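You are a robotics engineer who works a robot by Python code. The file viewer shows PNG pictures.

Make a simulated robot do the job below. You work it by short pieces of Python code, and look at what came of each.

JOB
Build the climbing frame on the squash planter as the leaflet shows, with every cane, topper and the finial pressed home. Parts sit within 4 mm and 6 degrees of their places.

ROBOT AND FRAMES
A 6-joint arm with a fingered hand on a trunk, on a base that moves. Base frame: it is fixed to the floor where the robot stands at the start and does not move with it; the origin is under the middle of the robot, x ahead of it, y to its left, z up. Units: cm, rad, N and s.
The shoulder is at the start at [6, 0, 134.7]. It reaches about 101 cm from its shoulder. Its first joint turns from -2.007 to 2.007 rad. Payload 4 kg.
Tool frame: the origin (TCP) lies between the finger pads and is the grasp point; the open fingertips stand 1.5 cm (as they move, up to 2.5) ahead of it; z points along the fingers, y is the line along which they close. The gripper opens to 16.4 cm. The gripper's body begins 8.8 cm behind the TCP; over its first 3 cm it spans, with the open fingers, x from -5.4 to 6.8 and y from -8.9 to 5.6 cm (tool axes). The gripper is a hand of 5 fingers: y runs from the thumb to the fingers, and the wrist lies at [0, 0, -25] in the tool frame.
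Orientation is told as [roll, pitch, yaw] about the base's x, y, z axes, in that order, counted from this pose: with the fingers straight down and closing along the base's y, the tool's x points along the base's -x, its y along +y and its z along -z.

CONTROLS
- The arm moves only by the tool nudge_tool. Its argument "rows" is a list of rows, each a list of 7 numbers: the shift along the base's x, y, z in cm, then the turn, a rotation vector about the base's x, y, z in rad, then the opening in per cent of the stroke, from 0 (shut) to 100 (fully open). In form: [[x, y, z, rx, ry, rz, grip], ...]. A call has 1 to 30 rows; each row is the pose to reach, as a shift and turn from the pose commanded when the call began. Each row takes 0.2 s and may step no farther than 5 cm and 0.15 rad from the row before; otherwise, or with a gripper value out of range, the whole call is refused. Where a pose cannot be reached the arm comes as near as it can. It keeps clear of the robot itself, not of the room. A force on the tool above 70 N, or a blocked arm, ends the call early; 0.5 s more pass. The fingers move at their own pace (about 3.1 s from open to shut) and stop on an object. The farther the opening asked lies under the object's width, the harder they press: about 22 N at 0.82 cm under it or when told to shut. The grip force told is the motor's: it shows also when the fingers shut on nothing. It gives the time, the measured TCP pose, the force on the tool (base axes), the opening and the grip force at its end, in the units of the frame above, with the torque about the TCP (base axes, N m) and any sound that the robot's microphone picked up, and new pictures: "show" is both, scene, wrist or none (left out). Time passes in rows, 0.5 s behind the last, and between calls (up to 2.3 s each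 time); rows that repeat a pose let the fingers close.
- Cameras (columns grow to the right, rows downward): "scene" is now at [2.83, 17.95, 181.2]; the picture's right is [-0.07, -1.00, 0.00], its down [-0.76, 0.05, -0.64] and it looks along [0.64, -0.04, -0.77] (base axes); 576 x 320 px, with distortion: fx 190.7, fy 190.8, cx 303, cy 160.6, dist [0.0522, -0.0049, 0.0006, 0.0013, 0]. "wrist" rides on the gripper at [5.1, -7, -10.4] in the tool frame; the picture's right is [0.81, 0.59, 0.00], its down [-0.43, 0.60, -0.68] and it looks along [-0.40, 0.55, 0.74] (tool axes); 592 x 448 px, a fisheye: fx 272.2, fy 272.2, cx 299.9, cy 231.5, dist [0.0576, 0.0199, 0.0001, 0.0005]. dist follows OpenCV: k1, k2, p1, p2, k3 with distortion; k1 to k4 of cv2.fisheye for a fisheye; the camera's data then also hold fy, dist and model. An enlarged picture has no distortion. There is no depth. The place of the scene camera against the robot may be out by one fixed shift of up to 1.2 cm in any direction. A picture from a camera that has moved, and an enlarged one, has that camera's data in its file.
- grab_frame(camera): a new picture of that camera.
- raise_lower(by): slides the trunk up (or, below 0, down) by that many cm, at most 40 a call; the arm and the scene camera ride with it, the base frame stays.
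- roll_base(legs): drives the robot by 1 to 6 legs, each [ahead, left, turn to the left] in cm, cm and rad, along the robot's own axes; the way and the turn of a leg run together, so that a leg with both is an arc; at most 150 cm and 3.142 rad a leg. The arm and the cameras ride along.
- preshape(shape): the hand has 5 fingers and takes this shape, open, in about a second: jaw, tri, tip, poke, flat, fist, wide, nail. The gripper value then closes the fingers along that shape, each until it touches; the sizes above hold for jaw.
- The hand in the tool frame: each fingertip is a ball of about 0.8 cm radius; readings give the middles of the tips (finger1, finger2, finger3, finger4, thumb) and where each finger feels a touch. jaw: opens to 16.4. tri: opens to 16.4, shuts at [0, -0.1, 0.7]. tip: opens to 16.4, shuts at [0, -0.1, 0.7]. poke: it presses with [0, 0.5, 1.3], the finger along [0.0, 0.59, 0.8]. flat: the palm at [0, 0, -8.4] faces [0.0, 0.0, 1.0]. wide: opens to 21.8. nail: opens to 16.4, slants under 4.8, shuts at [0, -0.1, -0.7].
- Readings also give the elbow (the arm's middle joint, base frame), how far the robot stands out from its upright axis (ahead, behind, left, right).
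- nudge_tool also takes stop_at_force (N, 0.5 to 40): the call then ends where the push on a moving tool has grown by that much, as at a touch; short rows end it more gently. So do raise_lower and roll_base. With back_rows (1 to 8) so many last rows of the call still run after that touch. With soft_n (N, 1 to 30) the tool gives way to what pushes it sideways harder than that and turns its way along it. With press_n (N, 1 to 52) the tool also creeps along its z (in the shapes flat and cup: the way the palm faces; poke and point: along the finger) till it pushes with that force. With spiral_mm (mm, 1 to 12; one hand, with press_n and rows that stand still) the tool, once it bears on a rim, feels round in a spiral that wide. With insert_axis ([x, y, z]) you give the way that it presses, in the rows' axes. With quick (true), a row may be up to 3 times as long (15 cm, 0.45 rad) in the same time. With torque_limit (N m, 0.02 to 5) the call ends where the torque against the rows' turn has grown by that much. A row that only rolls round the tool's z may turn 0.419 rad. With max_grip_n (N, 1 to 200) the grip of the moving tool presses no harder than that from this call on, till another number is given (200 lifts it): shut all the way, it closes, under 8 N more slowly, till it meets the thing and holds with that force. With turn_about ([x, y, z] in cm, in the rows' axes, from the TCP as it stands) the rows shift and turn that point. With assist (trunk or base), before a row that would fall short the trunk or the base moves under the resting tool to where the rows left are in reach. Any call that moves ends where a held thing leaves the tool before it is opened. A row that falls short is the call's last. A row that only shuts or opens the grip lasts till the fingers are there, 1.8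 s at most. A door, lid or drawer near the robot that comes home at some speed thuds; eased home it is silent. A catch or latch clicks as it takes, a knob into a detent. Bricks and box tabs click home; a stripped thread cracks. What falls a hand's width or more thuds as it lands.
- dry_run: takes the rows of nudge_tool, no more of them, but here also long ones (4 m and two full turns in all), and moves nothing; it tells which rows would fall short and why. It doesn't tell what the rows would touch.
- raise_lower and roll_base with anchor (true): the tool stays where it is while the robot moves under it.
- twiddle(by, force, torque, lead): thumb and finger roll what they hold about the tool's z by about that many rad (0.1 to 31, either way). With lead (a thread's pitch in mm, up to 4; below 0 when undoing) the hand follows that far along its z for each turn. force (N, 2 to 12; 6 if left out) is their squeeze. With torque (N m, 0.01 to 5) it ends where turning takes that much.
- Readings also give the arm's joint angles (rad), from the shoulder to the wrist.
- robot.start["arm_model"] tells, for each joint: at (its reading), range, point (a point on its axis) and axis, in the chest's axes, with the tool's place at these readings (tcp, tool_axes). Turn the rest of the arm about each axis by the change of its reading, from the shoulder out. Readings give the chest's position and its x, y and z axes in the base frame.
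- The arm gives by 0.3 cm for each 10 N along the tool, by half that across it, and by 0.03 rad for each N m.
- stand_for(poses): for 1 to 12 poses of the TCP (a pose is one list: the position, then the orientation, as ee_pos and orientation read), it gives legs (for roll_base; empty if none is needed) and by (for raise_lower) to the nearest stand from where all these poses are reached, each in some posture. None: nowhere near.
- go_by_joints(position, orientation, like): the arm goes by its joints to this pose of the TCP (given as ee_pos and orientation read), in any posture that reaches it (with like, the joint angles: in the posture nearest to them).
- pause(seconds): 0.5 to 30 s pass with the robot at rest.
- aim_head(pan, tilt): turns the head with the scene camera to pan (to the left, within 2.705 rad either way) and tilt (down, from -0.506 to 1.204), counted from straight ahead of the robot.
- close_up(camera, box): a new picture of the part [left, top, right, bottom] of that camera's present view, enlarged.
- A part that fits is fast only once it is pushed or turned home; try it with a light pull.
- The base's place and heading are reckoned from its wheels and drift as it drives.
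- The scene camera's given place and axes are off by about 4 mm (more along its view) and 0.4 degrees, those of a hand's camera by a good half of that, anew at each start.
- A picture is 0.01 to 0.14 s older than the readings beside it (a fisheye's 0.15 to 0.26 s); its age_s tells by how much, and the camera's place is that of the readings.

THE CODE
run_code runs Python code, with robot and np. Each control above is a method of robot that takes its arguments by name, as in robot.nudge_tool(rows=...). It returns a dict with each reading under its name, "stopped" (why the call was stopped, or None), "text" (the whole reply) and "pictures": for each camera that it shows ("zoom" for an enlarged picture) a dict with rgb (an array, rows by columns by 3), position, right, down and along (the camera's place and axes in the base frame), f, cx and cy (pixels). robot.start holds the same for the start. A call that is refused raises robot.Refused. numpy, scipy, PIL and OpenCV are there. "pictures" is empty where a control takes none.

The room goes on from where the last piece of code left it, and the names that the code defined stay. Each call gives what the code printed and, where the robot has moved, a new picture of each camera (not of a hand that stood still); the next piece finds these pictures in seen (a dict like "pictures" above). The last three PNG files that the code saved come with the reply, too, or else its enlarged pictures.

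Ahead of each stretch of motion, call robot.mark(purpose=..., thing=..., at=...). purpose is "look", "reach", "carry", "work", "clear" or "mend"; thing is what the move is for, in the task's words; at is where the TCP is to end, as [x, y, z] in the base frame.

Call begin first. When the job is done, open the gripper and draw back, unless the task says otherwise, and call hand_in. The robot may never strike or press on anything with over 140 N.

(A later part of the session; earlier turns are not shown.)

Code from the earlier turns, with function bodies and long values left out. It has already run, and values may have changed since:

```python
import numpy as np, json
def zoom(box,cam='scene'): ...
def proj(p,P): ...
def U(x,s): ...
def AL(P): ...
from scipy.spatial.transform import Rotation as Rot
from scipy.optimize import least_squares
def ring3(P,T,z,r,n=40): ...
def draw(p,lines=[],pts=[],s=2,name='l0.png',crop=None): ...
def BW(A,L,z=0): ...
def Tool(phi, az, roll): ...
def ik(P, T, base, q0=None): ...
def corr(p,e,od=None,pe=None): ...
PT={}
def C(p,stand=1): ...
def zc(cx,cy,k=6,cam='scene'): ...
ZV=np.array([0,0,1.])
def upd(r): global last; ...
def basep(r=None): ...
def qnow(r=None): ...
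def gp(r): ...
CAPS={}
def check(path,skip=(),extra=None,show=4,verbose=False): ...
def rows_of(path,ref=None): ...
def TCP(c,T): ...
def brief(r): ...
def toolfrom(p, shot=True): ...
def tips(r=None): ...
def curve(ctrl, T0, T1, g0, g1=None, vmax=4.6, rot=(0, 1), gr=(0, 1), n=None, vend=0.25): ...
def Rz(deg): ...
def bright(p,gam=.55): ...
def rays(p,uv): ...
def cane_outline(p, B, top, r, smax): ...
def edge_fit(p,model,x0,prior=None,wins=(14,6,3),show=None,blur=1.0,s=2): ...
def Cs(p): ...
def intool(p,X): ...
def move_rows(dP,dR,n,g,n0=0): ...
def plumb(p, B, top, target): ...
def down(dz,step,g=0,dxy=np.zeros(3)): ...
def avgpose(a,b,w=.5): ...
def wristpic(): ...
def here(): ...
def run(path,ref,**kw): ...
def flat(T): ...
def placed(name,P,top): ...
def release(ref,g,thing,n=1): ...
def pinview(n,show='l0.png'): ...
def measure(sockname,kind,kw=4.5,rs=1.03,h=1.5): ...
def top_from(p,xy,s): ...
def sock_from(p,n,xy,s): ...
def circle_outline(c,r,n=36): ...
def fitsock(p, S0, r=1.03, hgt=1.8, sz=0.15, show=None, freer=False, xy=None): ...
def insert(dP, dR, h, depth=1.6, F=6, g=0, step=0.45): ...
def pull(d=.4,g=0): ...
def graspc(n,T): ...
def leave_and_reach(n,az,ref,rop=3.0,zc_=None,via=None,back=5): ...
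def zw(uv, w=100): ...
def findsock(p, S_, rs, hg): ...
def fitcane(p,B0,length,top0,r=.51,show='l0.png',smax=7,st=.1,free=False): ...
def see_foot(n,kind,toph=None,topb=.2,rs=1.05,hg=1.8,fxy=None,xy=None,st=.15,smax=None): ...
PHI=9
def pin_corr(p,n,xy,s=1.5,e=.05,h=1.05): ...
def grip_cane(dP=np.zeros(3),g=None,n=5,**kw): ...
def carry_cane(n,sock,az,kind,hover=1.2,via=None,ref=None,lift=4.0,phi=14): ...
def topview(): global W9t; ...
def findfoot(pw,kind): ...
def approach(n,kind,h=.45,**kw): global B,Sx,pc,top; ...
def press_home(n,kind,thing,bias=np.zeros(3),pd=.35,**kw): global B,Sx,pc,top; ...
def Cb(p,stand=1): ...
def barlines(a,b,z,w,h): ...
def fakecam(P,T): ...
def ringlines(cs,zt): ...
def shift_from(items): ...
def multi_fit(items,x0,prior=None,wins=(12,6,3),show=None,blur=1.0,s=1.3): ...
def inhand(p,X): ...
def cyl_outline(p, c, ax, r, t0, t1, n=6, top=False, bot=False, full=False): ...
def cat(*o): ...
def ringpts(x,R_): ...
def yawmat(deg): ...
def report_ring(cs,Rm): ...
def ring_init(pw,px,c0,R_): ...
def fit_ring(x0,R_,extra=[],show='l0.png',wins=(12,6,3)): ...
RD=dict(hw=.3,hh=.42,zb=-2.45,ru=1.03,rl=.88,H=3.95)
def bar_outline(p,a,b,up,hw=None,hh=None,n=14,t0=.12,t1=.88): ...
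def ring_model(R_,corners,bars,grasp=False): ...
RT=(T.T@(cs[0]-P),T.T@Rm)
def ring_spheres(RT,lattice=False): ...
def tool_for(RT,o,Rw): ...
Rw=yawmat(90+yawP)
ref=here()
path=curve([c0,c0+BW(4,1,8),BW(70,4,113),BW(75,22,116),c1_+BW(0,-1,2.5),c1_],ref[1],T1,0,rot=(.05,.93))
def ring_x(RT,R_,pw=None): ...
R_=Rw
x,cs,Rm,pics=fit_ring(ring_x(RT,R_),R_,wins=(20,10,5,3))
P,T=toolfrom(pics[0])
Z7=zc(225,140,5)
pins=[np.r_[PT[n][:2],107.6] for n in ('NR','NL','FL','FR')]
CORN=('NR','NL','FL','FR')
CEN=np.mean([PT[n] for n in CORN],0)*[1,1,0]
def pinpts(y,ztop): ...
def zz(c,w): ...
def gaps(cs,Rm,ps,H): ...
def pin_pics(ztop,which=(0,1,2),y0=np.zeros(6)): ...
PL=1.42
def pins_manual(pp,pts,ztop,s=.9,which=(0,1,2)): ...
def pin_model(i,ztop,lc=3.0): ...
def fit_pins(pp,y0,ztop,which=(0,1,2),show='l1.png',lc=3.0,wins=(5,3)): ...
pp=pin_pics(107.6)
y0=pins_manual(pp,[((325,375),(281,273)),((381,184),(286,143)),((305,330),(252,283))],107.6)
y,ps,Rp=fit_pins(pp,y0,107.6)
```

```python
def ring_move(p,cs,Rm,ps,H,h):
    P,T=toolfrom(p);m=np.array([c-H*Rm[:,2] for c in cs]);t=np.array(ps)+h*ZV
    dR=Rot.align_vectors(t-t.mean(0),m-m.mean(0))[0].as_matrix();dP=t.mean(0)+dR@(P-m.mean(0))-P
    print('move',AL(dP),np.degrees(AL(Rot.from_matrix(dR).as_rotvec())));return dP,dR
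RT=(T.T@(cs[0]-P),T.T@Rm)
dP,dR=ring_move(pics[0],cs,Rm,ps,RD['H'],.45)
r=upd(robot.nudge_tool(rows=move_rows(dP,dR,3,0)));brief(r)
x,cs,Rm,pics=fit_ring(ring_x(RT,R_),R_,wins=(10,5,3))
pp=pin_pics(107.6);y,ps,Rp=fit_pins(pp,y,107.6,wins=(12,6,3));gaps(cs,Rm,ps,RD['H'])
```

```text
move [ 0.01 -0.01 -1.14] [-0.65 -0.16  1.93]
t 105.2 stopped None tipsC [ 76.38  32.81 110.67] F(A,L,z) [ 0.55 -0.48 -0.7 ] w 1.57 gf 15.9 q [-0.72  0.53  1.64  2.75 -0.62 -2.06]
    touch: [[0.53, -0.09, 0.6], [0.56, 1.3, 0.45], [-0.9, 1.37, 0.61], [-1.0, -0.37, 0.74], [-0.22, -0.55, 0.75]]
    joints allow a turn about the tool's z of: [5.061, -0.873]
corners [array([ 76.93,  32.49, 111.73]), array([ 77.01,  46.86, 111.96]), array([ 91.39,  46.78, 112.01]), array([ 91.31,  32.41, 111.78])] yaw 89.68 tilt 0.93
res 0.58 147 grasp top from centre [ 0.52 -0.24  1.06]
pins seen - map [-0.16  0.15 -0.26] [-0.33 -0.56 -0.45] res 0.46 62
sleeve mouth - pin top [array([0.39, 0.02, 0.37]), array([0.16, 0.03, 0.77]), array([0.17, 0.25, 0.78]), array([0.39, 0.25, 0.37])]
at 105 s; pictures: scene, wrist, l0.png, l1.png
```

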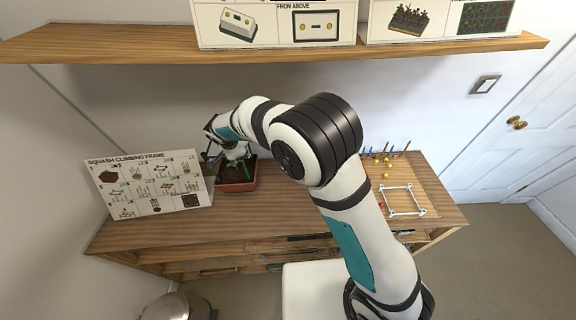

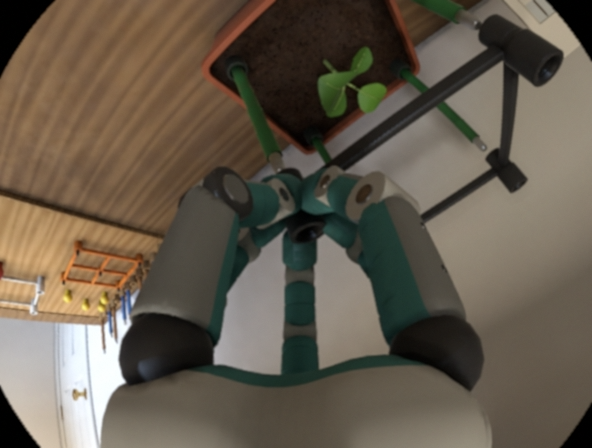

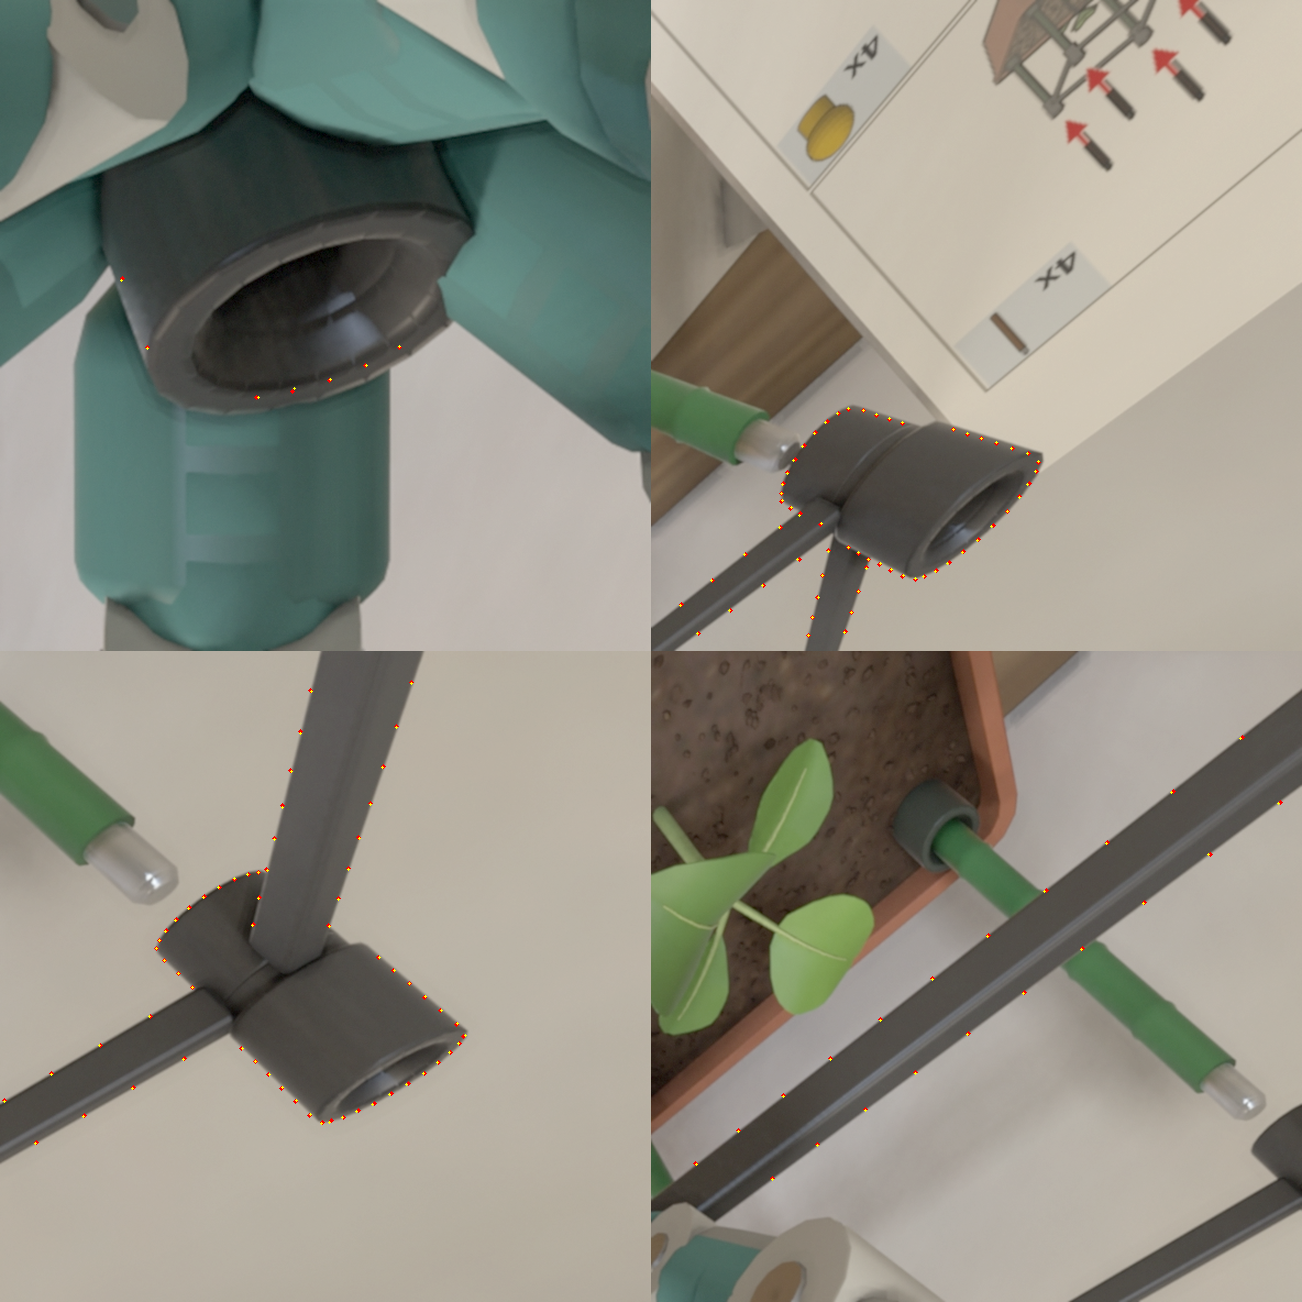

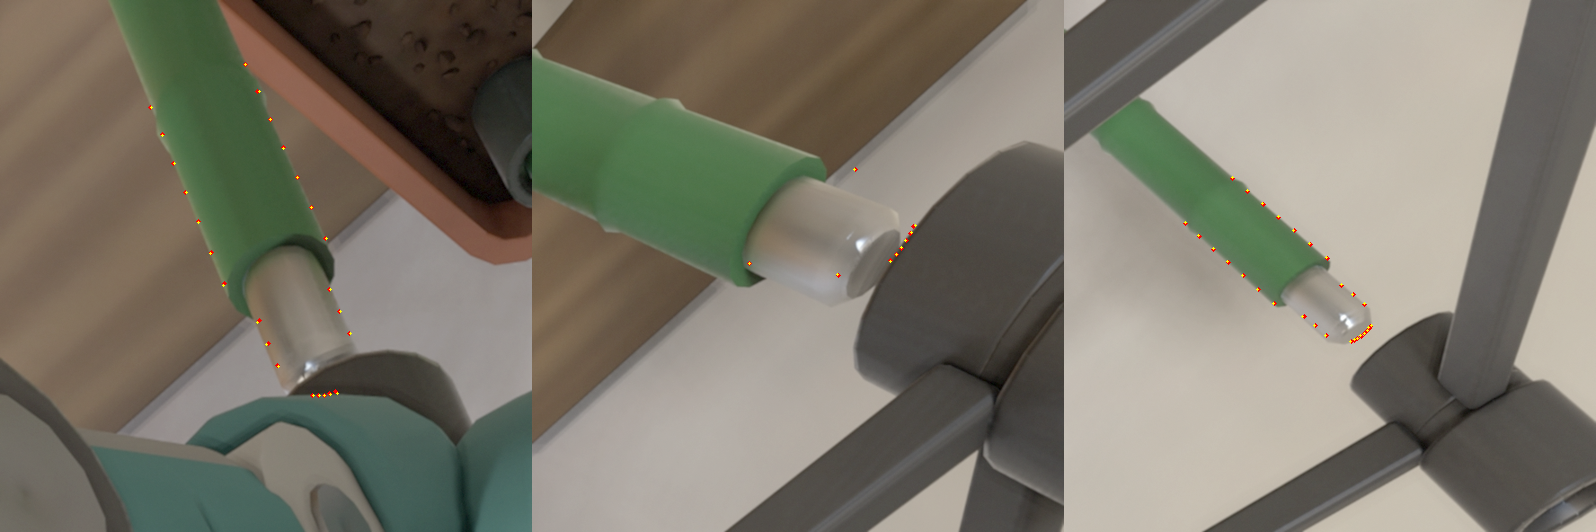

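```python
x,cs,Rm,pics=fit_ring(ring_x(RT,R_),R_,wins=(4,3,2));P,T=toolfrom(pics[0]);print('in hand change',T.T@(cs[0]-P)-RT[0],np.degrees(Rot.from_matrix(T.T@Rm@RT[1].T).as_rotvec()))
y0=pins_manual(pp,[(None,(281,277)),((340,264),(245,222)),((293,329),(240,283))],107.6);gaps(cs,Rm,pinpts(y0,107.6)[0],RD['H'])
y,ps,Rp=fit_pins(pp,y0,107.6,wins=(4,2.5));gaps(cs,Rm,ps,RD['H'])
```

```text
corners [array([ 76.93,  32.47, 111.8 ]), array([ 77.11,  46.85, 111.86]), array([ 91.49,  46.66, 111.96]), array([ 91.31,  32.28, 111.89])] yaw 89.28 tilt 0.46
res 0.6 94 grasp top from centre [ 0.53 -0.26  1.13]
in hand change [-0.03  0.06  0.1 ] [-0.37 -0.19  0.18]
manual [ 0.05  0.09 -0.44] [0.48 0.11 0.16] [ 0.3  0.3 -0.8 -0.9  1.4  0.9 -0.5  0.4  0.4 -0.   0.   0.3 -1.1  1.1  0.4  0.5]
sleeve mouth - pin top [array([0.09, 0.12, 0.68]), array([0.17, 0.13, 0.71]), array([0.17, 0.05, 0.83]), array([0.09, 0.04, 0.8 ])]
pins seen - map [ 0.03  0.07 -0.38] [0.27 0.13 0.05] res 0.54 76
sleeve mouth - pin top [array([0.13, 0.11, 0.64]), array([0.16, 0.12, 0.67]), array([0.17, 0.09, 0.76]), array([0.13, 0.08, 0.73])]
at 105 s; pictures: l0.png, l1.png
```

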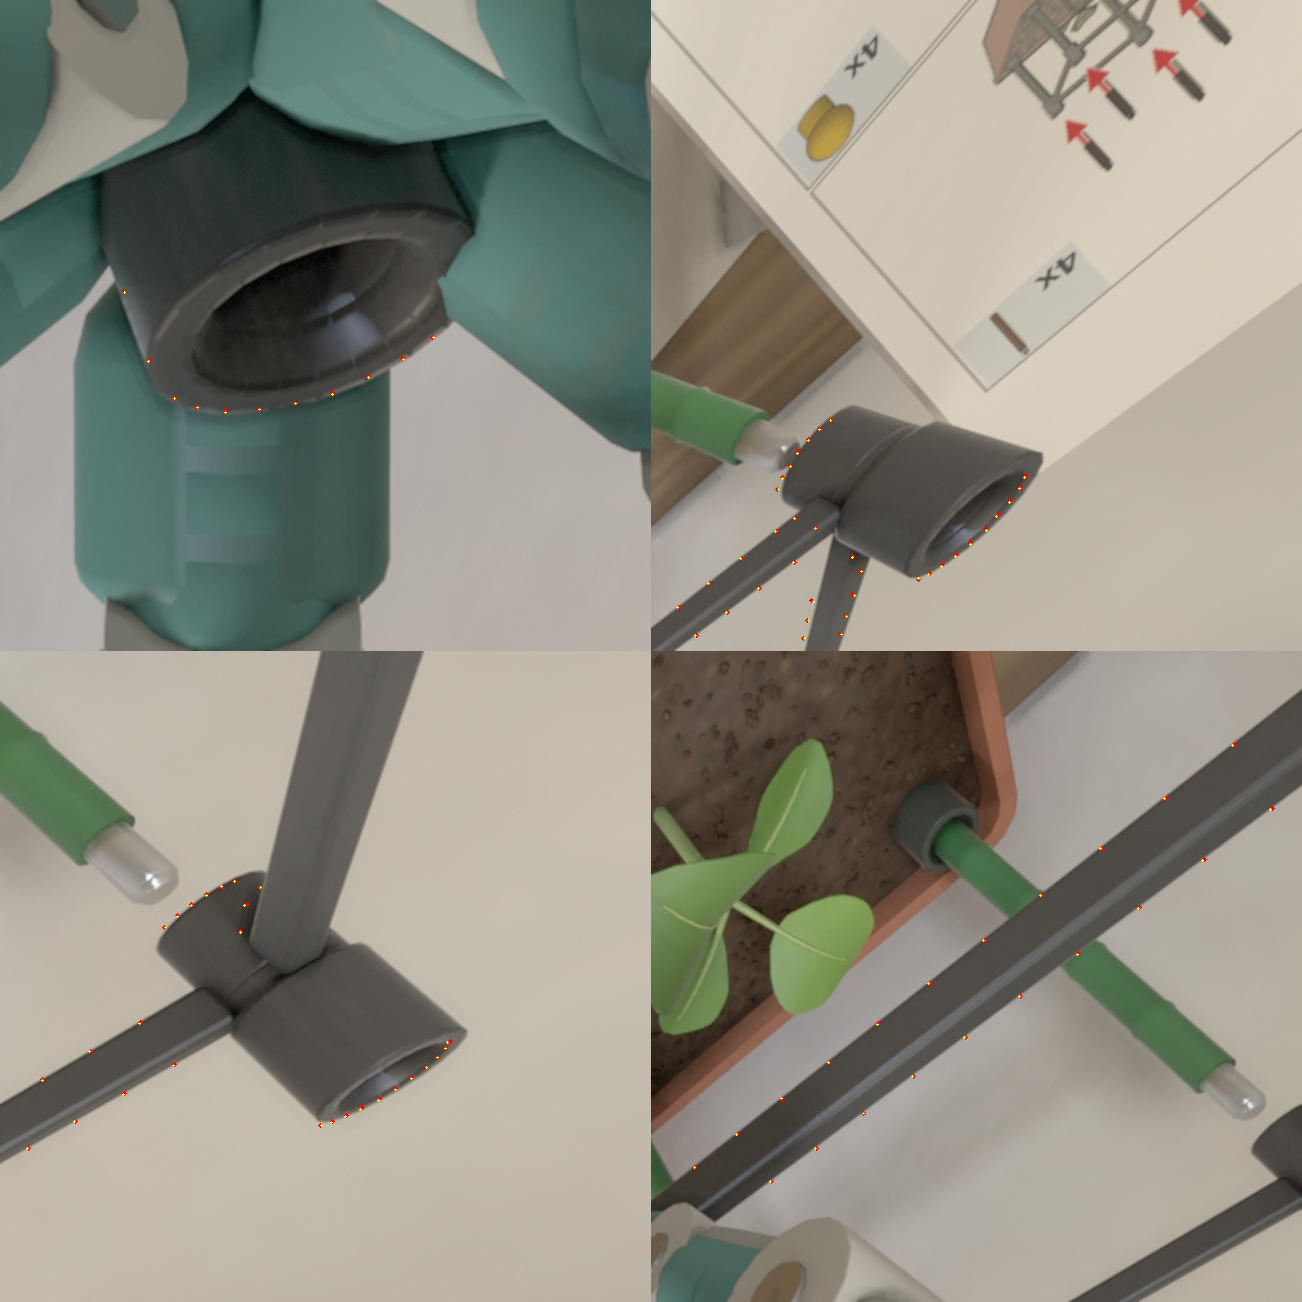

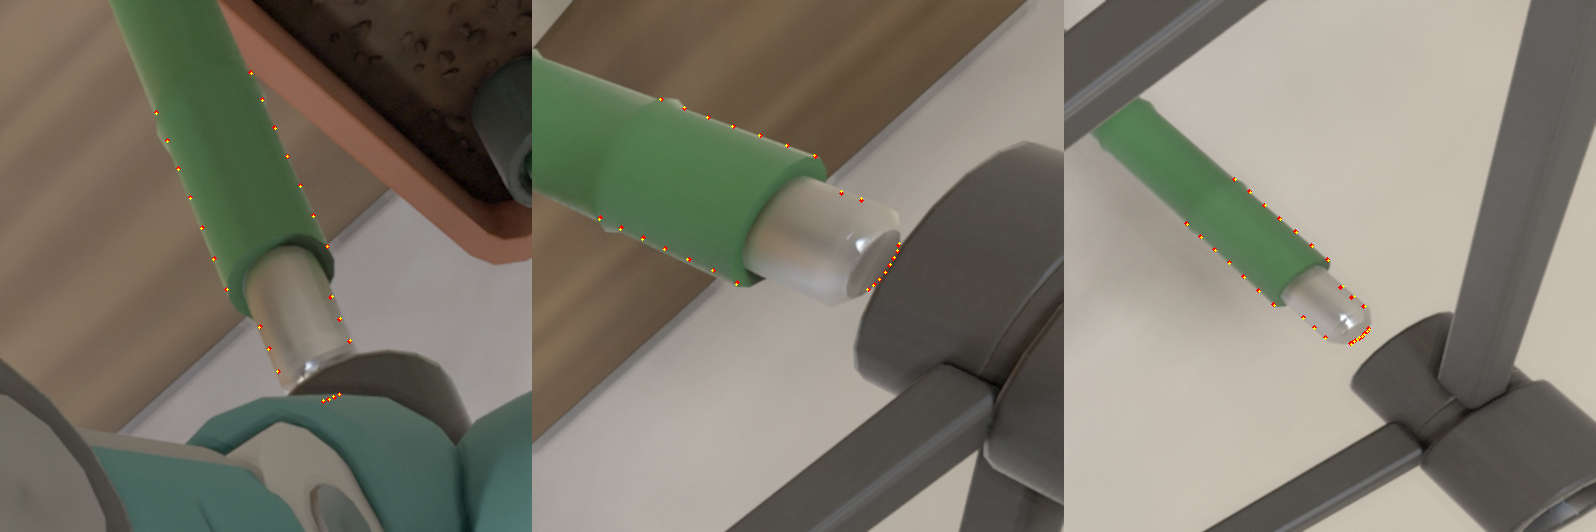

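```python
x,cs,Rm,pics=fit_ring(x,R_,wins=(9,6,4,3,2));P,T=toolfrom(pics[0]);print('in hand change',T.T@(cs[0]-P)-RT[0],np.degrees(Rot.from_matrix(T.T@Rm@RT[1].T).as_rotvec()));gaps(cs,Rm,ps,RD['H'])
```

```text
corners [array([ 76.85,  32.48, 111.85]), array([ 76.92,  46.85, 111.99]), array([ 91.3 ,  46.79, 112.03]), array([ 91.23,  32.41, 111.89])] yaw 89.73 tilt 0.58
res 0.18 152 grasp top from centre [ 0.45 -0.25  1.18]
in hand change [-0.01  0.01  0.02] [-0.08  0.25 -0.08]
sleeve mouth - pin top [array([0.04, 0.14, 0.69]), array([-0.04,  0.15,  0.8 ]), array([-0.04,  0.23,  0.83]), array([0.04, 0.23, 0.73])]
at 105 s; pictures: l0.png
```

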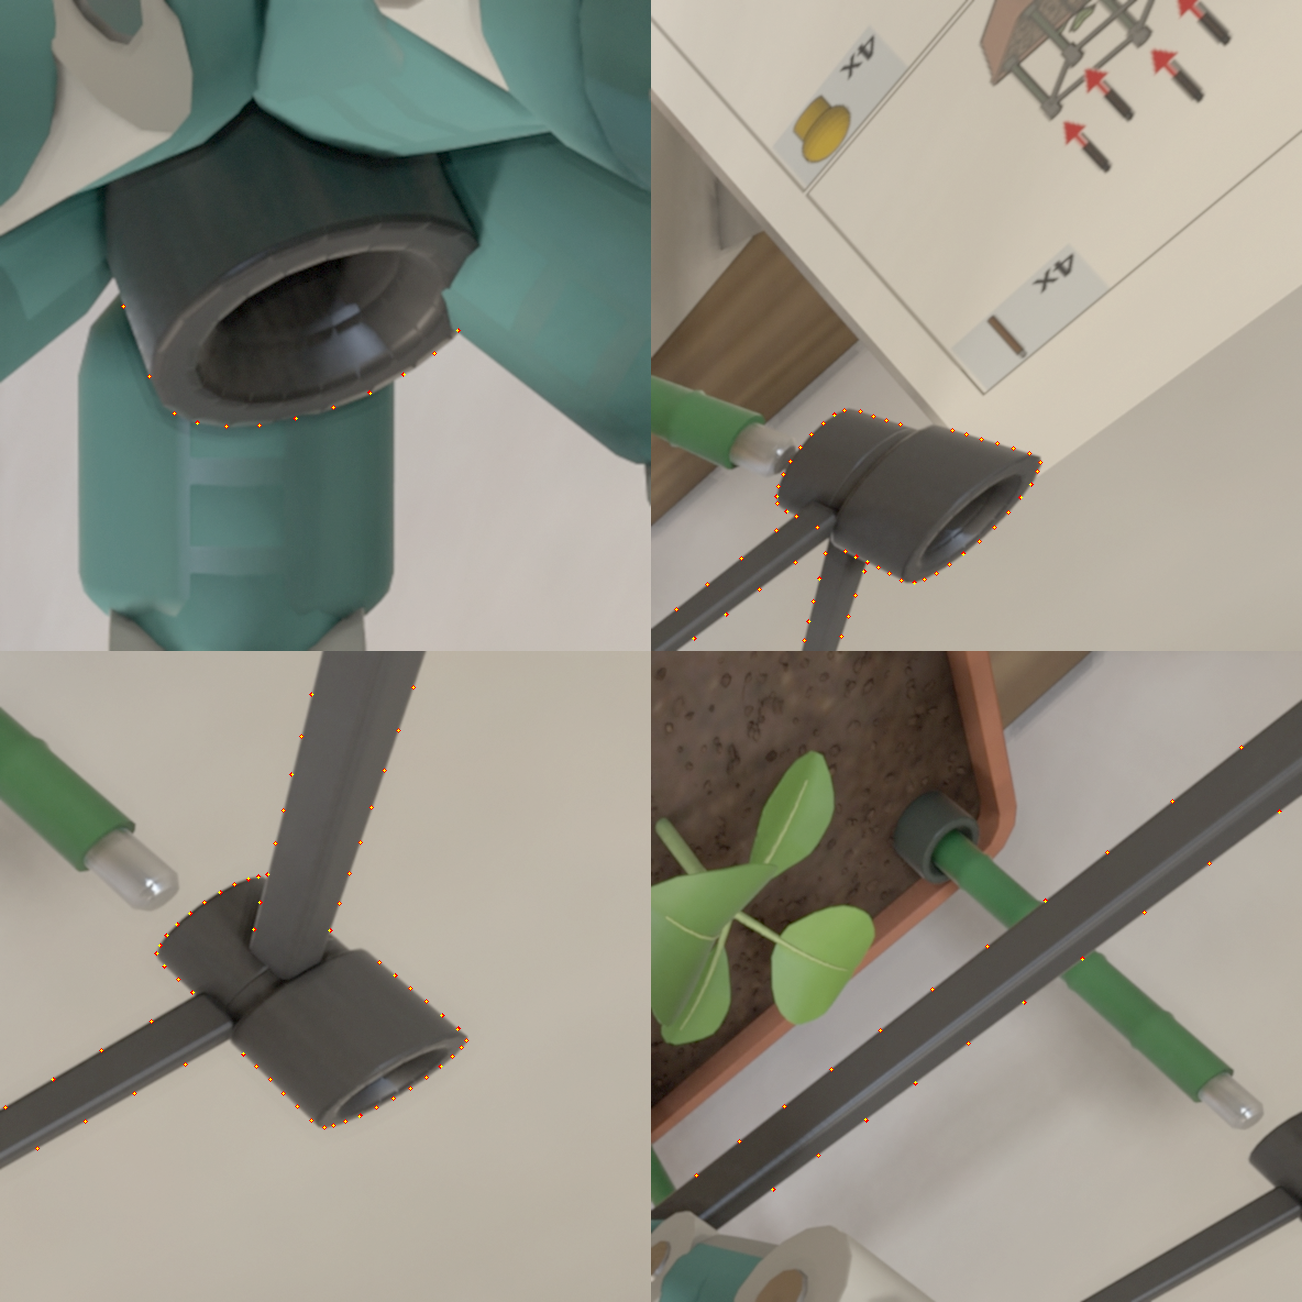

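```python
_corr=corr
def corr(p,e,od=None,pe=None):
    q=_corr(p,e,od,pe);q['raw']=p.get('raw',{k:p[k] for k in('position','right','down','along')});return q
_tf=toolfrom
def toolfrom(p,shot=True): return _tf(p.get('raw',p),shot)
P,T=toolfrom(wristpic());RT=(T.T@(cs[0]-P),T.T@Rm)
dP,dR=ring_move(wristpic(),cs,Rm,ps,RD['H'],.45)
insert(dP,dR,.45,depth=1.42,F=5,step=.35);tips()
x,cs,Rm,pics=fit_ring(ring_x(RT,R_),R_,wins=(14,8,4,3,2))
```

```text
move [-0.03 -0.12 -0.24] [-0.42  0.14 -0.34]
t 107.5 stopped stopped in row 9: the force on the tool changed by as much as was asked; the commanded pose now lies on the row's line, as far along as the tool got tipsC [ 76.43  32.59 108.62] F(A,L,z) [-0.14  0.18  1.8 ] w 1.63 gf 15.7 q [-0.72  0.55  1.65  2.73 -0.59 -2.04]
    touch: [[0.58, -0.11, 0.63], [0.67, 1.36, 0.41], [-0.91, 1.44, 0.53], [-1.0, -0.27, 0.68], [-0.23, -0.63, 0.49]]
    joints allow a turn about the tool's z of: [5.061, -0.873]
    stopped in row 9: the force on the tool changed by as much as was asked; the commanded pose now lies on the row's line, as far along as the tool got
depth about 1.36
r [1.17 1.79 2.13 1.53 1.04] rel(A,L,z) [array([-0.2 ,  1.15,  0.14]), array([1.33, 0.98, 0.69]), array([ 1.5 , -1.39,  0.6 ]), array([-0.47, -1.44, -0.22]), array([-1.02,  0.02, -0.27])]
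corners [array([ 76.73,  32.41, 109.8 ]), array([ 76.82,  46.79, 109.74]), array([ 91.2 ,  46.7 , 109.73]), array([ 91.11,  32.32, 109.8 ])] yaw 89.64 tilt 0.25
res 0.24 152 grasp top from centre [ 0.46 -0.22  1.21]
at 108 s; pictures: scene, wrist, l0.png
```

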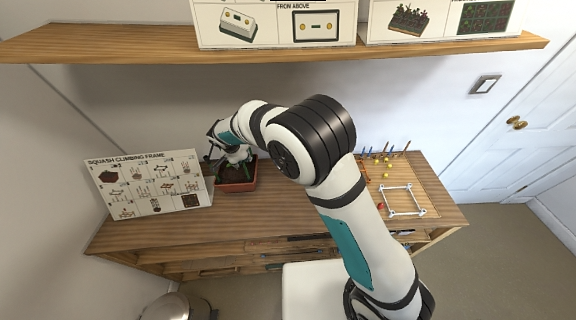

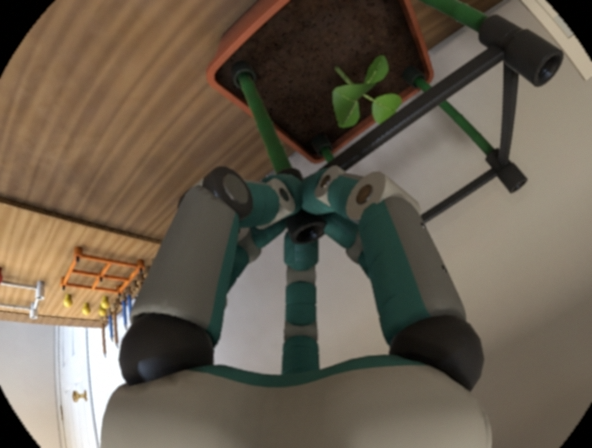

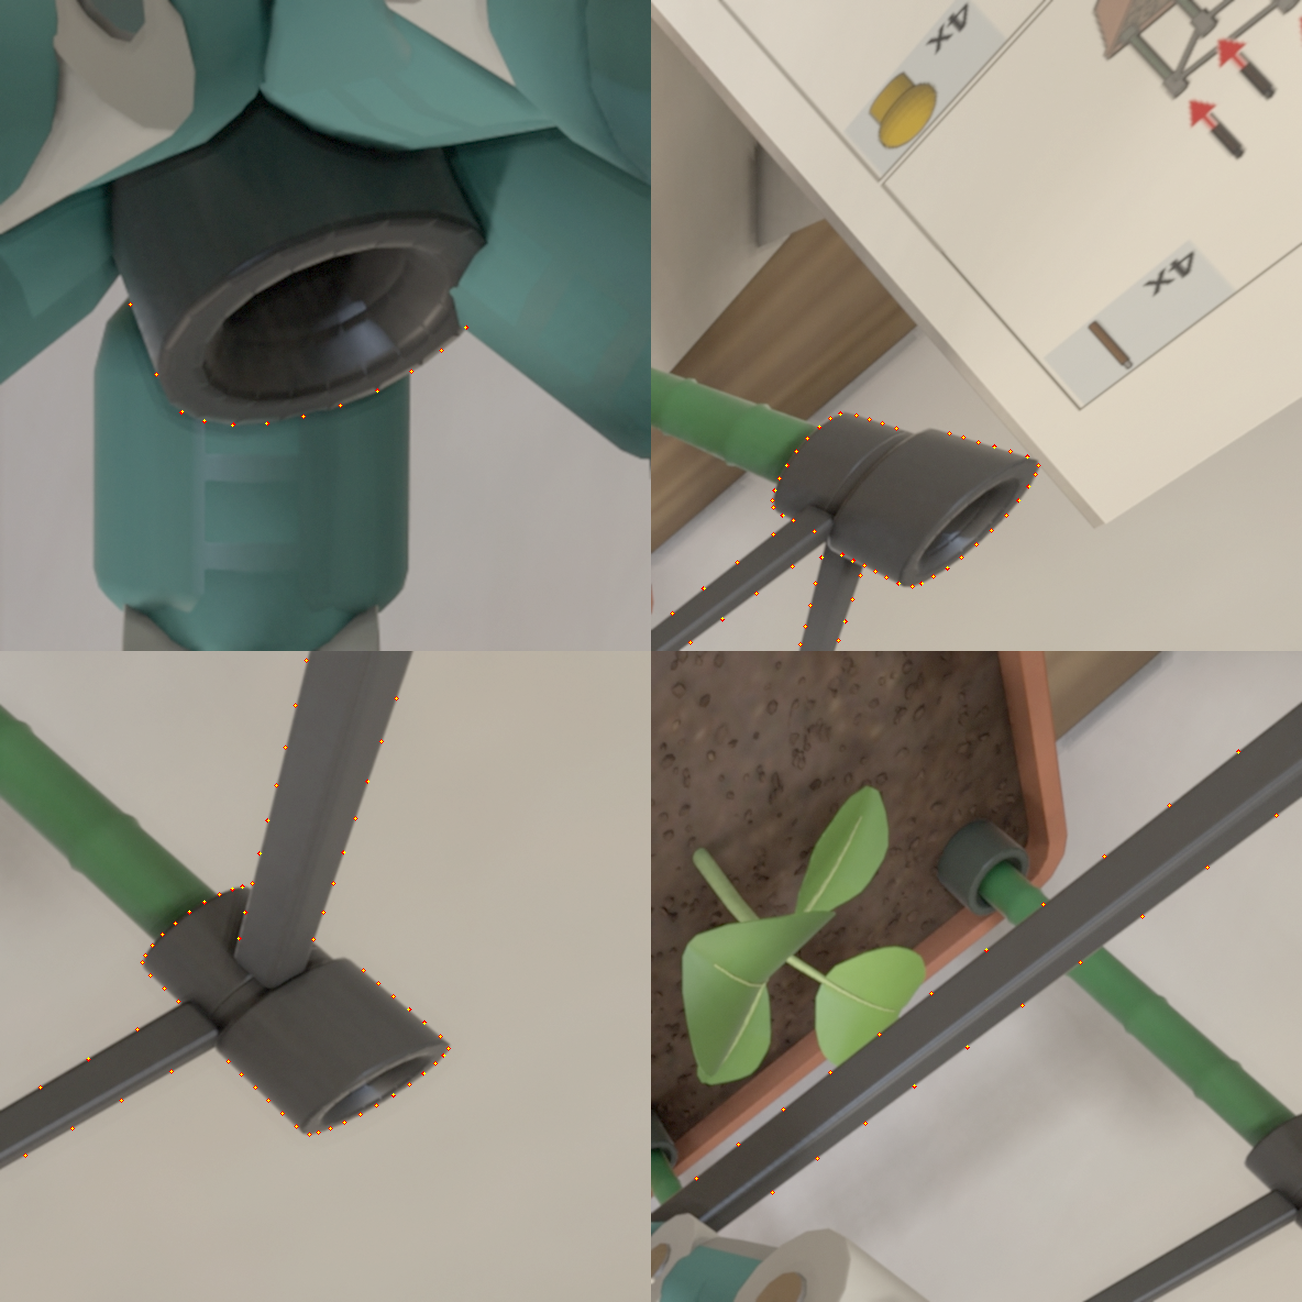

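```python
def ringcaps(nm,zt,H=3.96,zb=-2.42):
    for i,n in enumerate(CORN):
        a=np.r_[PT[n][:2],zt];b=np.r_[PT[CORN[(i+1)%4]][:2],zt]
        CAPS[nm+n]=(a-(H-.6)*ZV,a-.6*ZV,1.04);CAPS[nm+'bar%d'%i]=(a+zb*ZV,b+zb*ZV,.5)
for n in CORN: PT['B'+n]=np.r_[PT[n][:2],109.9]
ringcaps('R1',109.95)
release(here(),gp(2.8),'black ring')
ref=here();P,T=ref;c0=P+.7*T[:,2];T1=Tool(PHI,0,54);cg=graspc('c3',T1);h1=flat(T1)
path=curve([c0,c0+3.5*ZV,c0+BW(-1,-4,6),BW(80,10,111),np.r_[(cg-9*h1)[:2],cg[2]+4],cg-4*h1,cg],T,T1,gp(2.8),rot=(.06,.7),vend=.15)
Q=check(path,skip=('c3',),verbose=True)
```

```text
t 109.2 stopped None tipsC [ 76.39  32.56 108.6 ] F(A,L,z) [-0.13 -0.05  0.3 ] w 4.15 gf 0.1 q [-0.72  0.55  1.65  2.72 -0.59 -2.04]
    mean force: [-0.44, 0.6, 0.65]
    joints allow a turn about the tool's z of: [5.061, -0.873]
0 [ 76.03  32.31 110.96] [-0.72  0.53  1.64  2.75 -0.62 -2.07] 0.0
1 [ 75.76  31.26 113.3 ] [-0.71  0.48  1.66  2.76 -0.65 -2.1 ] 0.0
2 [ 75.53  28.14 114.47] [-0.68  0.39  1.77  2.7  -0.58 -2.04] 0.0
3 [ 76.21  23.86 114.16] [-0.62  0.32  1.92  2.54 -0.43 -1.89] 0.0
4 [ 77.12  19.68 113.44] [-0.56  0.28  2.05  2.15 -0.29 -1.51] 0.0
5 [ 78.05  15.54 112.47] [-0.49  0.26  2.16  1.31 -0.25 -0.67] 0.0
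6 [ 78.88  11.45 111.26] [-0.41  0.29  2.26  0.64 -0.39  0.01] 0.0
7 [ 79.64   7.39 109.88] [-0.33  0.35  2.33  0.35 -0.6   0.31] 0.0
8 [ 80.35   3.37 108.38] [-0.24  0.44  2.36  0.21 -0.83  0.45] 0.0
9 [ 81.02  -0.62 106.78] [-0.15  0.56  2.36  0.12 -1.04  0.54] 0.0
10 [ 81.66  -4.58 105.11] [-0.06  0.67  2.33  0.04 -1.21  0.6 ] 0.0
11 [ 82.35  -8.51 103.38] [ 0.04  0.77  2.28 -0.04 -1.32  0.63] 0.0
12 [ 83.2  -12.38 101.59] [ 0.15  0.84  2.22 -0.15 -1.33  0.64] 0.0
13 [ 84.35 -16.07  99.61] [ 0.24  0.91  2.14 -0.25 -1.32  0.65] 0.0
14 [ 86.58 -18.55  97.12] [ 0.29  1.    2.02 -0.3  -1.29  0.67] 0.0
15 [ 89.52 -18.55  95.69] [ 0.27  1.06  1.91 -0.28 -1.24  0.68] 0.0
16 [ 91.72 -18.55  95.31] [ 0.26  1.08  1.83 -0.27 -1.2   0.69] 0.0
17 [ 92.89 -18.55  95.27] [ 0.25  1.1   1.8  -0.27 -1.17  0.69] 0.0
rows 18 max dq 0.84 ik err 0.0 min|q5| 0.25 q end [ 0.25  1.1   1.8  -0.27 -1.17  0.69] clear [('c4', (0.1, 17)), ('R1NR', (1.0, 0)), ('c2', (1.1, 17)), ('R1bar0', (1.6, 0))]
at 109 s; pictures: scene, wrist
```

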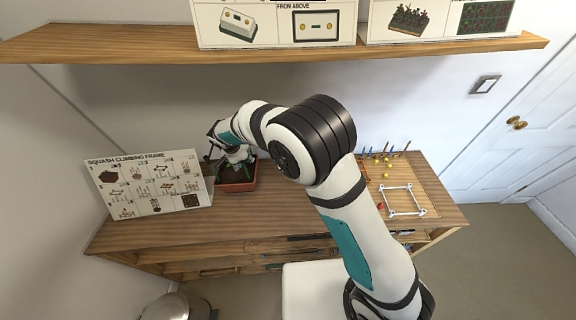

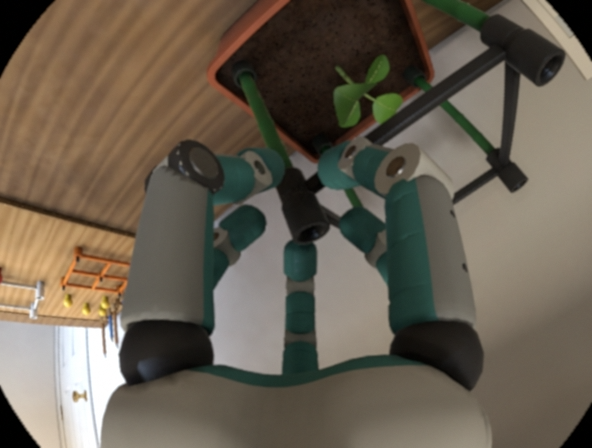

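```python
def retime(path,ref,mx=.28):
    q=qnow();out=[];prev=(ref[0],ref[1],path[0][2])
    for row in path:
        q2=ik(row[0],row[1],basep(),q)[0];n=int(np.ceil(np.abs(q2-q).max()/mx))
        rv=Rot.from_matrix(row[1]@prev[1].T).as_rotvec();n=max(n,int(np.ceil(np.linalg.norm(rv)/.145)),int(np.ceil(np.linalg.norm(row[0]-prev[0])/4.9)),1)
        for i in range(1,n+1): s=i/n;out.append((prev[0]+(row[0]-prev[0])*s,Rot.from_rotvec(rv*s).as_matrix()@prev[1],prev[2]+(row[2]-prev[2])*s))
        q=q2;prev=row
    return out
def bump(path,deg,a=0.05,b=.7):
    out=[];n=len(path)
    for i,(P,T,g) in enumerate(path):
        s=np.clip(((i+1)/n-a)/(b-a),0,1);T2=Rz(deg*np.sin(np.pi*s)**2)@T;out.append((TCP(P+.7*T[:,2],T2),T2,g))
    return out
T1=Tool(PHI,-15,54);cg=graspc('c3',T1);h1=flat(T1)
path=curve([c0,c0+3.5*ZV,c0+BW(-1,-4,6),BW(82,12,110),np.r_[(cg-8*h1)[:2],cg[2]+4],cg-4*h1,cg],T,T1,gp(2.8),rot=(.06,.7),vend=.15)
path=retime(bump(path,-14),ref)
Q=check(path,skip=('c3',));print(Q[:,3],Q[:,4])
robot.mark(purpose='reach',thing='brown cane',at=path[-1][0].tolist())
if np.abs(np.diff(Q,axis=0)).max()<.36:
    run(path,ref);W8=pinview('c3')
    Z7=zc(225,150,5);draw(C(Z7),[ring3(PT['B'+n],np.eye(3),0,1.04) for n in CORN],[],2.5,'l1.png')
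```

```text
rows 24 max dq 0.27 ik err 0.0 min|q5| 0.54 q end [ 0.11  1.09  1.81  0.17 -1.17  0.59] clear [('c4', (0.2, 23)), ('c2', (0.8, 23)), ('R1NR', (0.9, 0)), ('R1bar0', (1.4, 0))]
[2.74 2.76 2.68 2.51 2.38 2.25 2.1  1.95 1.8  1.66 1.52 1.4  1.17 0.96 0.78 0.63 0.51 0.41 0.31 0.23 0.18 0.17 0.17 0.17] [-0.62 -0.66 -0.64 -0.58 -0.56 -0.54 -0.54 -0.55 -0.57 -0.6  -0.64 -0.68 -0.78 -0.9  -1.03 -1.15 -1.25 -1.29 -1.3  -1.3  -1.28 -1.23 -1.19 -1.17]
t 114.5 stopped None tipsC [ 93.66 -18.41  95.44] F(A,L,z) [0.09 0.18 0.3 ] w 4.12 gf 0.2 q [ 0.1   1.08  1.82  0.17 -1.18  0.58]
    joints allow a turn about the tool's z of: [2.269, -3.491]
at 114 s; pictures: scene, wrist, l0.png, l1.png
```

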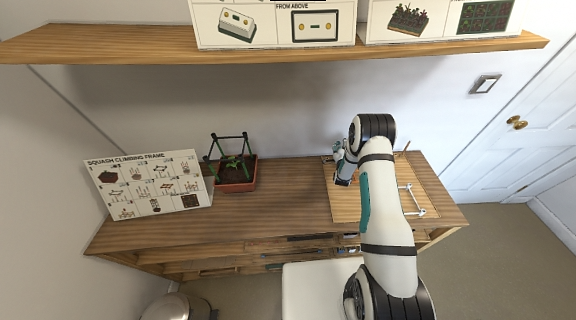

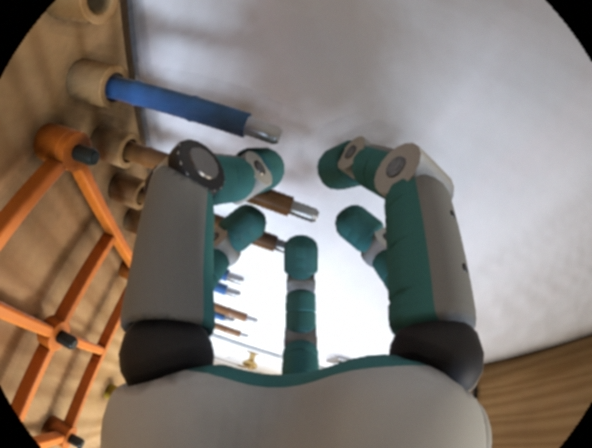

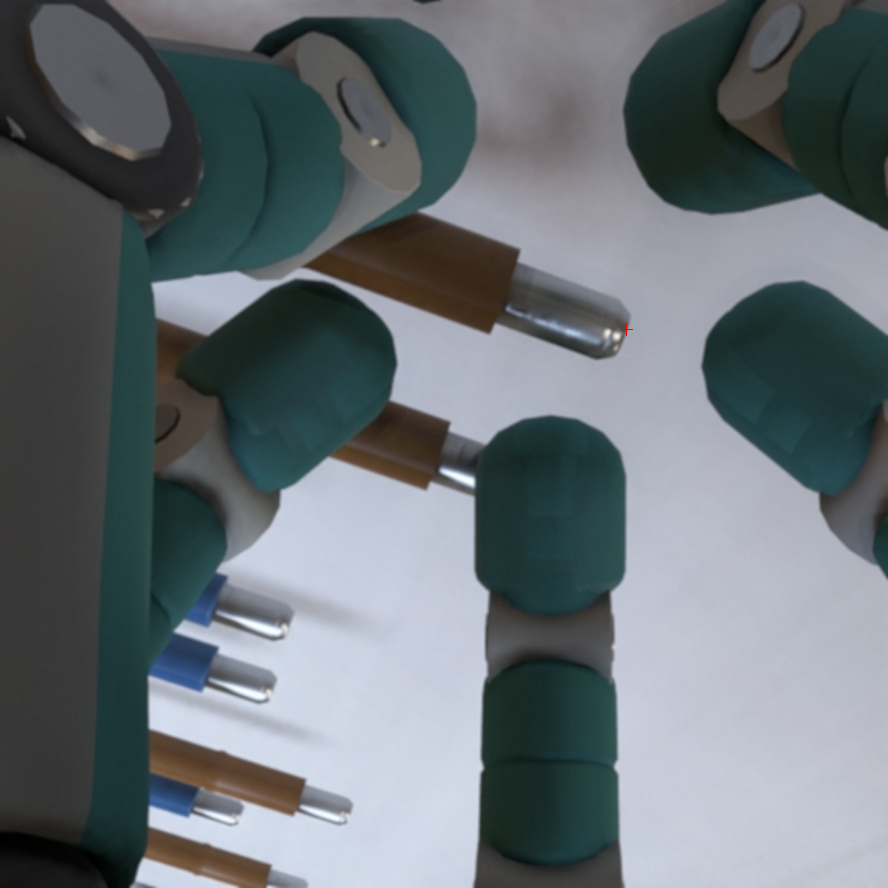

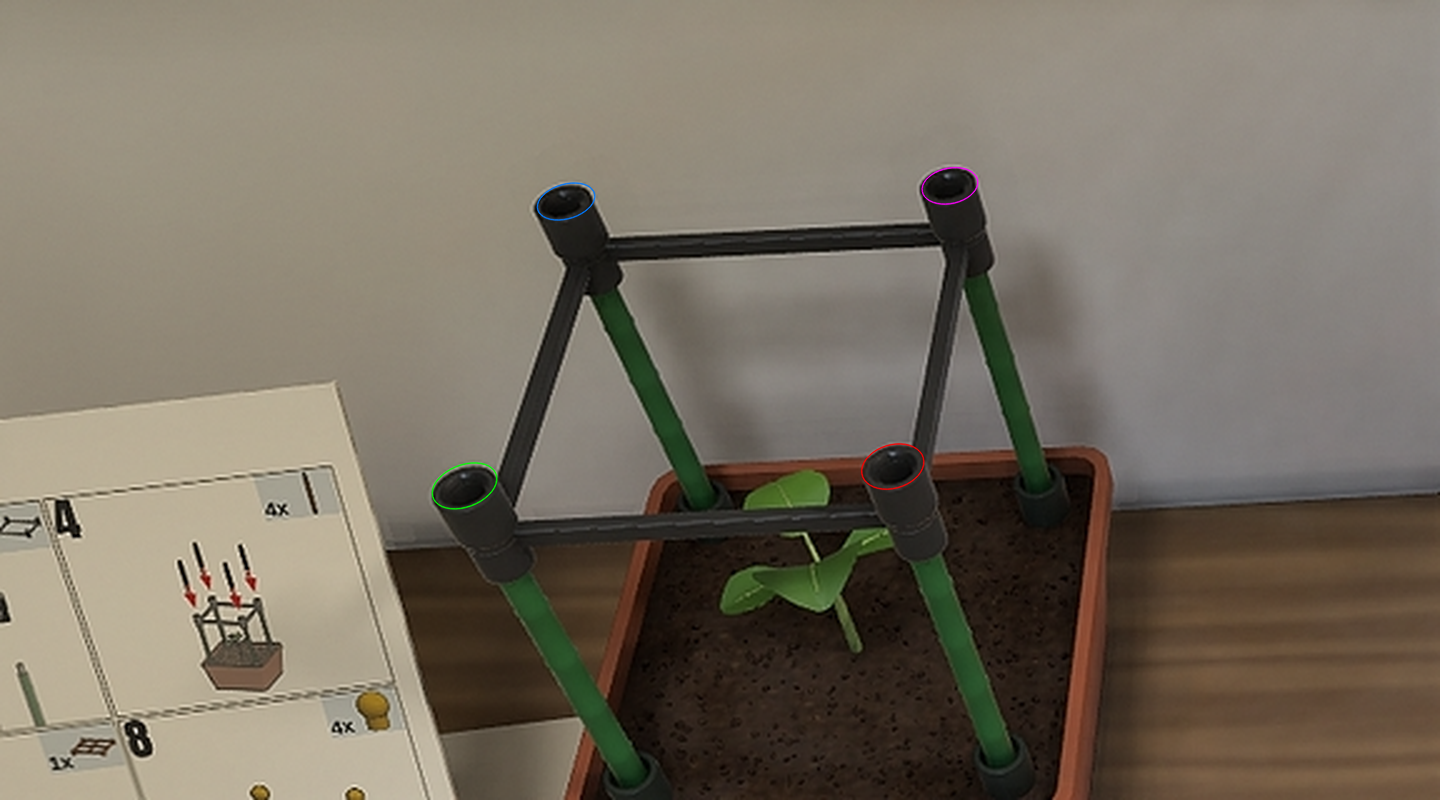

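```python
def pick_and_carry(n,xy,sock,az,kind,via,thing,g=None,phi=12):
    dP=pin_corr(W8,n,xy,e=.1);ref=here()
    if np.linalg.norm(dP)<=.12: dP=dP*0
    ref=(ref[0]+dP,ref[1]);path=carry_cane(n,PT[sock],az,kind,via=via,ref=ref,phi=phi)
    gf,_=grip_cane(dP,g=g,max_grip_n=12)
    if gf<7: print('weak grip');return False
    path=retime(path,ref);robot.mark(purpose='carry',thing=thing,at=(path[-1][0]-3*ZV).tolist())
    run(path,ref);tips();topview();return True
ok=pick_and_carry('c3',(624,338),'BFL',15,'n',[BW(87,10,121),BW(90,28,126),BW(91,44,126.5)],'brown cane',g=gp(2.8))
```

```text
pin from centre [ 0.01 -0.04  0.98] corr [-0.08 -0.01 -0.07]
rows 19 max dq 0.2 ik err 0.0 min|q5| 0.59 q end [-0.82  0.8   1.32  1.12 -0.61 -0.28] clear [('R1FL', (0.8, 18)), ('c2', (2.3, 1)), ('R1bar1', (3.2, 18)), ('R1bar2', (3.2, 18)), ('R1FR', (3.2, 13))]
t 116.6 stopped None tipsC [ 93.54 -18.54  95.37] F(A,L,z) [-0.9   0.21  2.6 ] w 1.8 gf 12.7 q [ 0.1   1.08  1.82  0.17 -1.18  0.58]
    mean force: [-0.17, 0.02, 0.16]
    touch: [[0.34, -0.1, 0.77], [0.52, 0.68, 0.52], [-0.26, 0.31, 0.67], [-1.03, -0.55, 0.91], [-0.27, -1.26, 0.74]]
    joints allow a turn about the tool's z of: [2.269, -3.491]
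r [0.91 1.43 1.1  1.64 1.51] rel(A,L,z) [array([0.24, 0.88, 0.09]), array([-0.03, -0.04,  1.45]), array([-0.31, -1.03,  0.19]), array([-0.77, -0.9 , -1.18]), array([-0.15,  0.96, -1.18])]
t 121.5 stopped None tipsC [ 91.37  46.61 123.68] F(A,L,z) [0.13 0.27 0.3 ] w 1.79 gf 11.6 q [-0.81  0.79  1.33  1.11 -0.61 -0.26]
    touch: [[0.45, 0.0, 0.78], [0.49, 0.76, 0.51], [-0.35, 0.57, 0.67], [-1.1, -0.54, 1.11], [-0.37, -1.19, 0.89]]
    joints allow a turn about the tool's z of: [3.142, -2.618]
r [0.81 1.27 0.89 1.59 1.51] rel(A,L,z) [array([-0.22,  0.74,  0.24]), array([-0.05, -0.02,  1.31]), array([ 0.13, -0.87,  0.23]), array([-0.21, -1.17, -1.08]), array([-0.68,  0.74, -1.14])]
at 122 s; pictures: scene, wrist, l2.png
```

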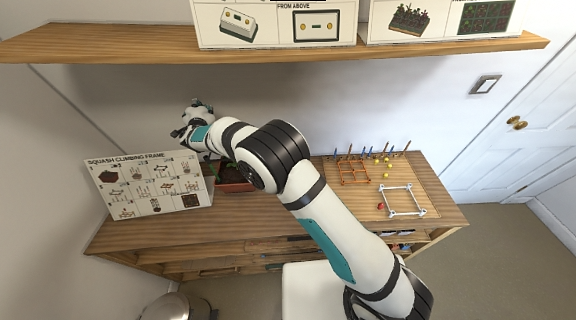

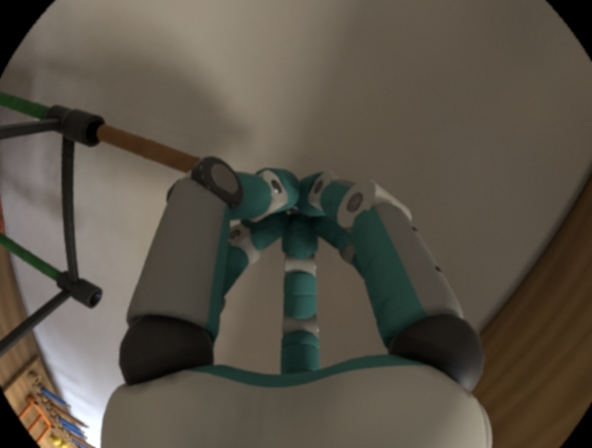

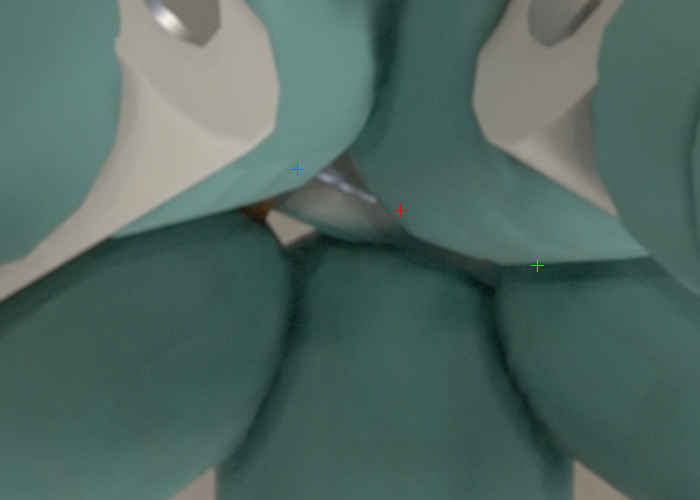

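```python
pc,Sx,B,top=see_foot('BFL','n',toph=.74,topb=0,rs=1.04,fxy=(103,132))
```

```text
socket seen - map [ 0.14 -0.01 -0.19] r 1.04 res 0.26
foot [ 90.77  46.88 111.2 ] top off fw,lf [-0.94  0.82] r 0.503 foot-top [  0.69  -0.17 -13.23] res 0.14 58
toph 0.74 foot-socket [-0.72  0.4   1.48] in tool [ -6.89 -10.18   3.01]
at 122 s; pictures: l0.png, l1.png
```

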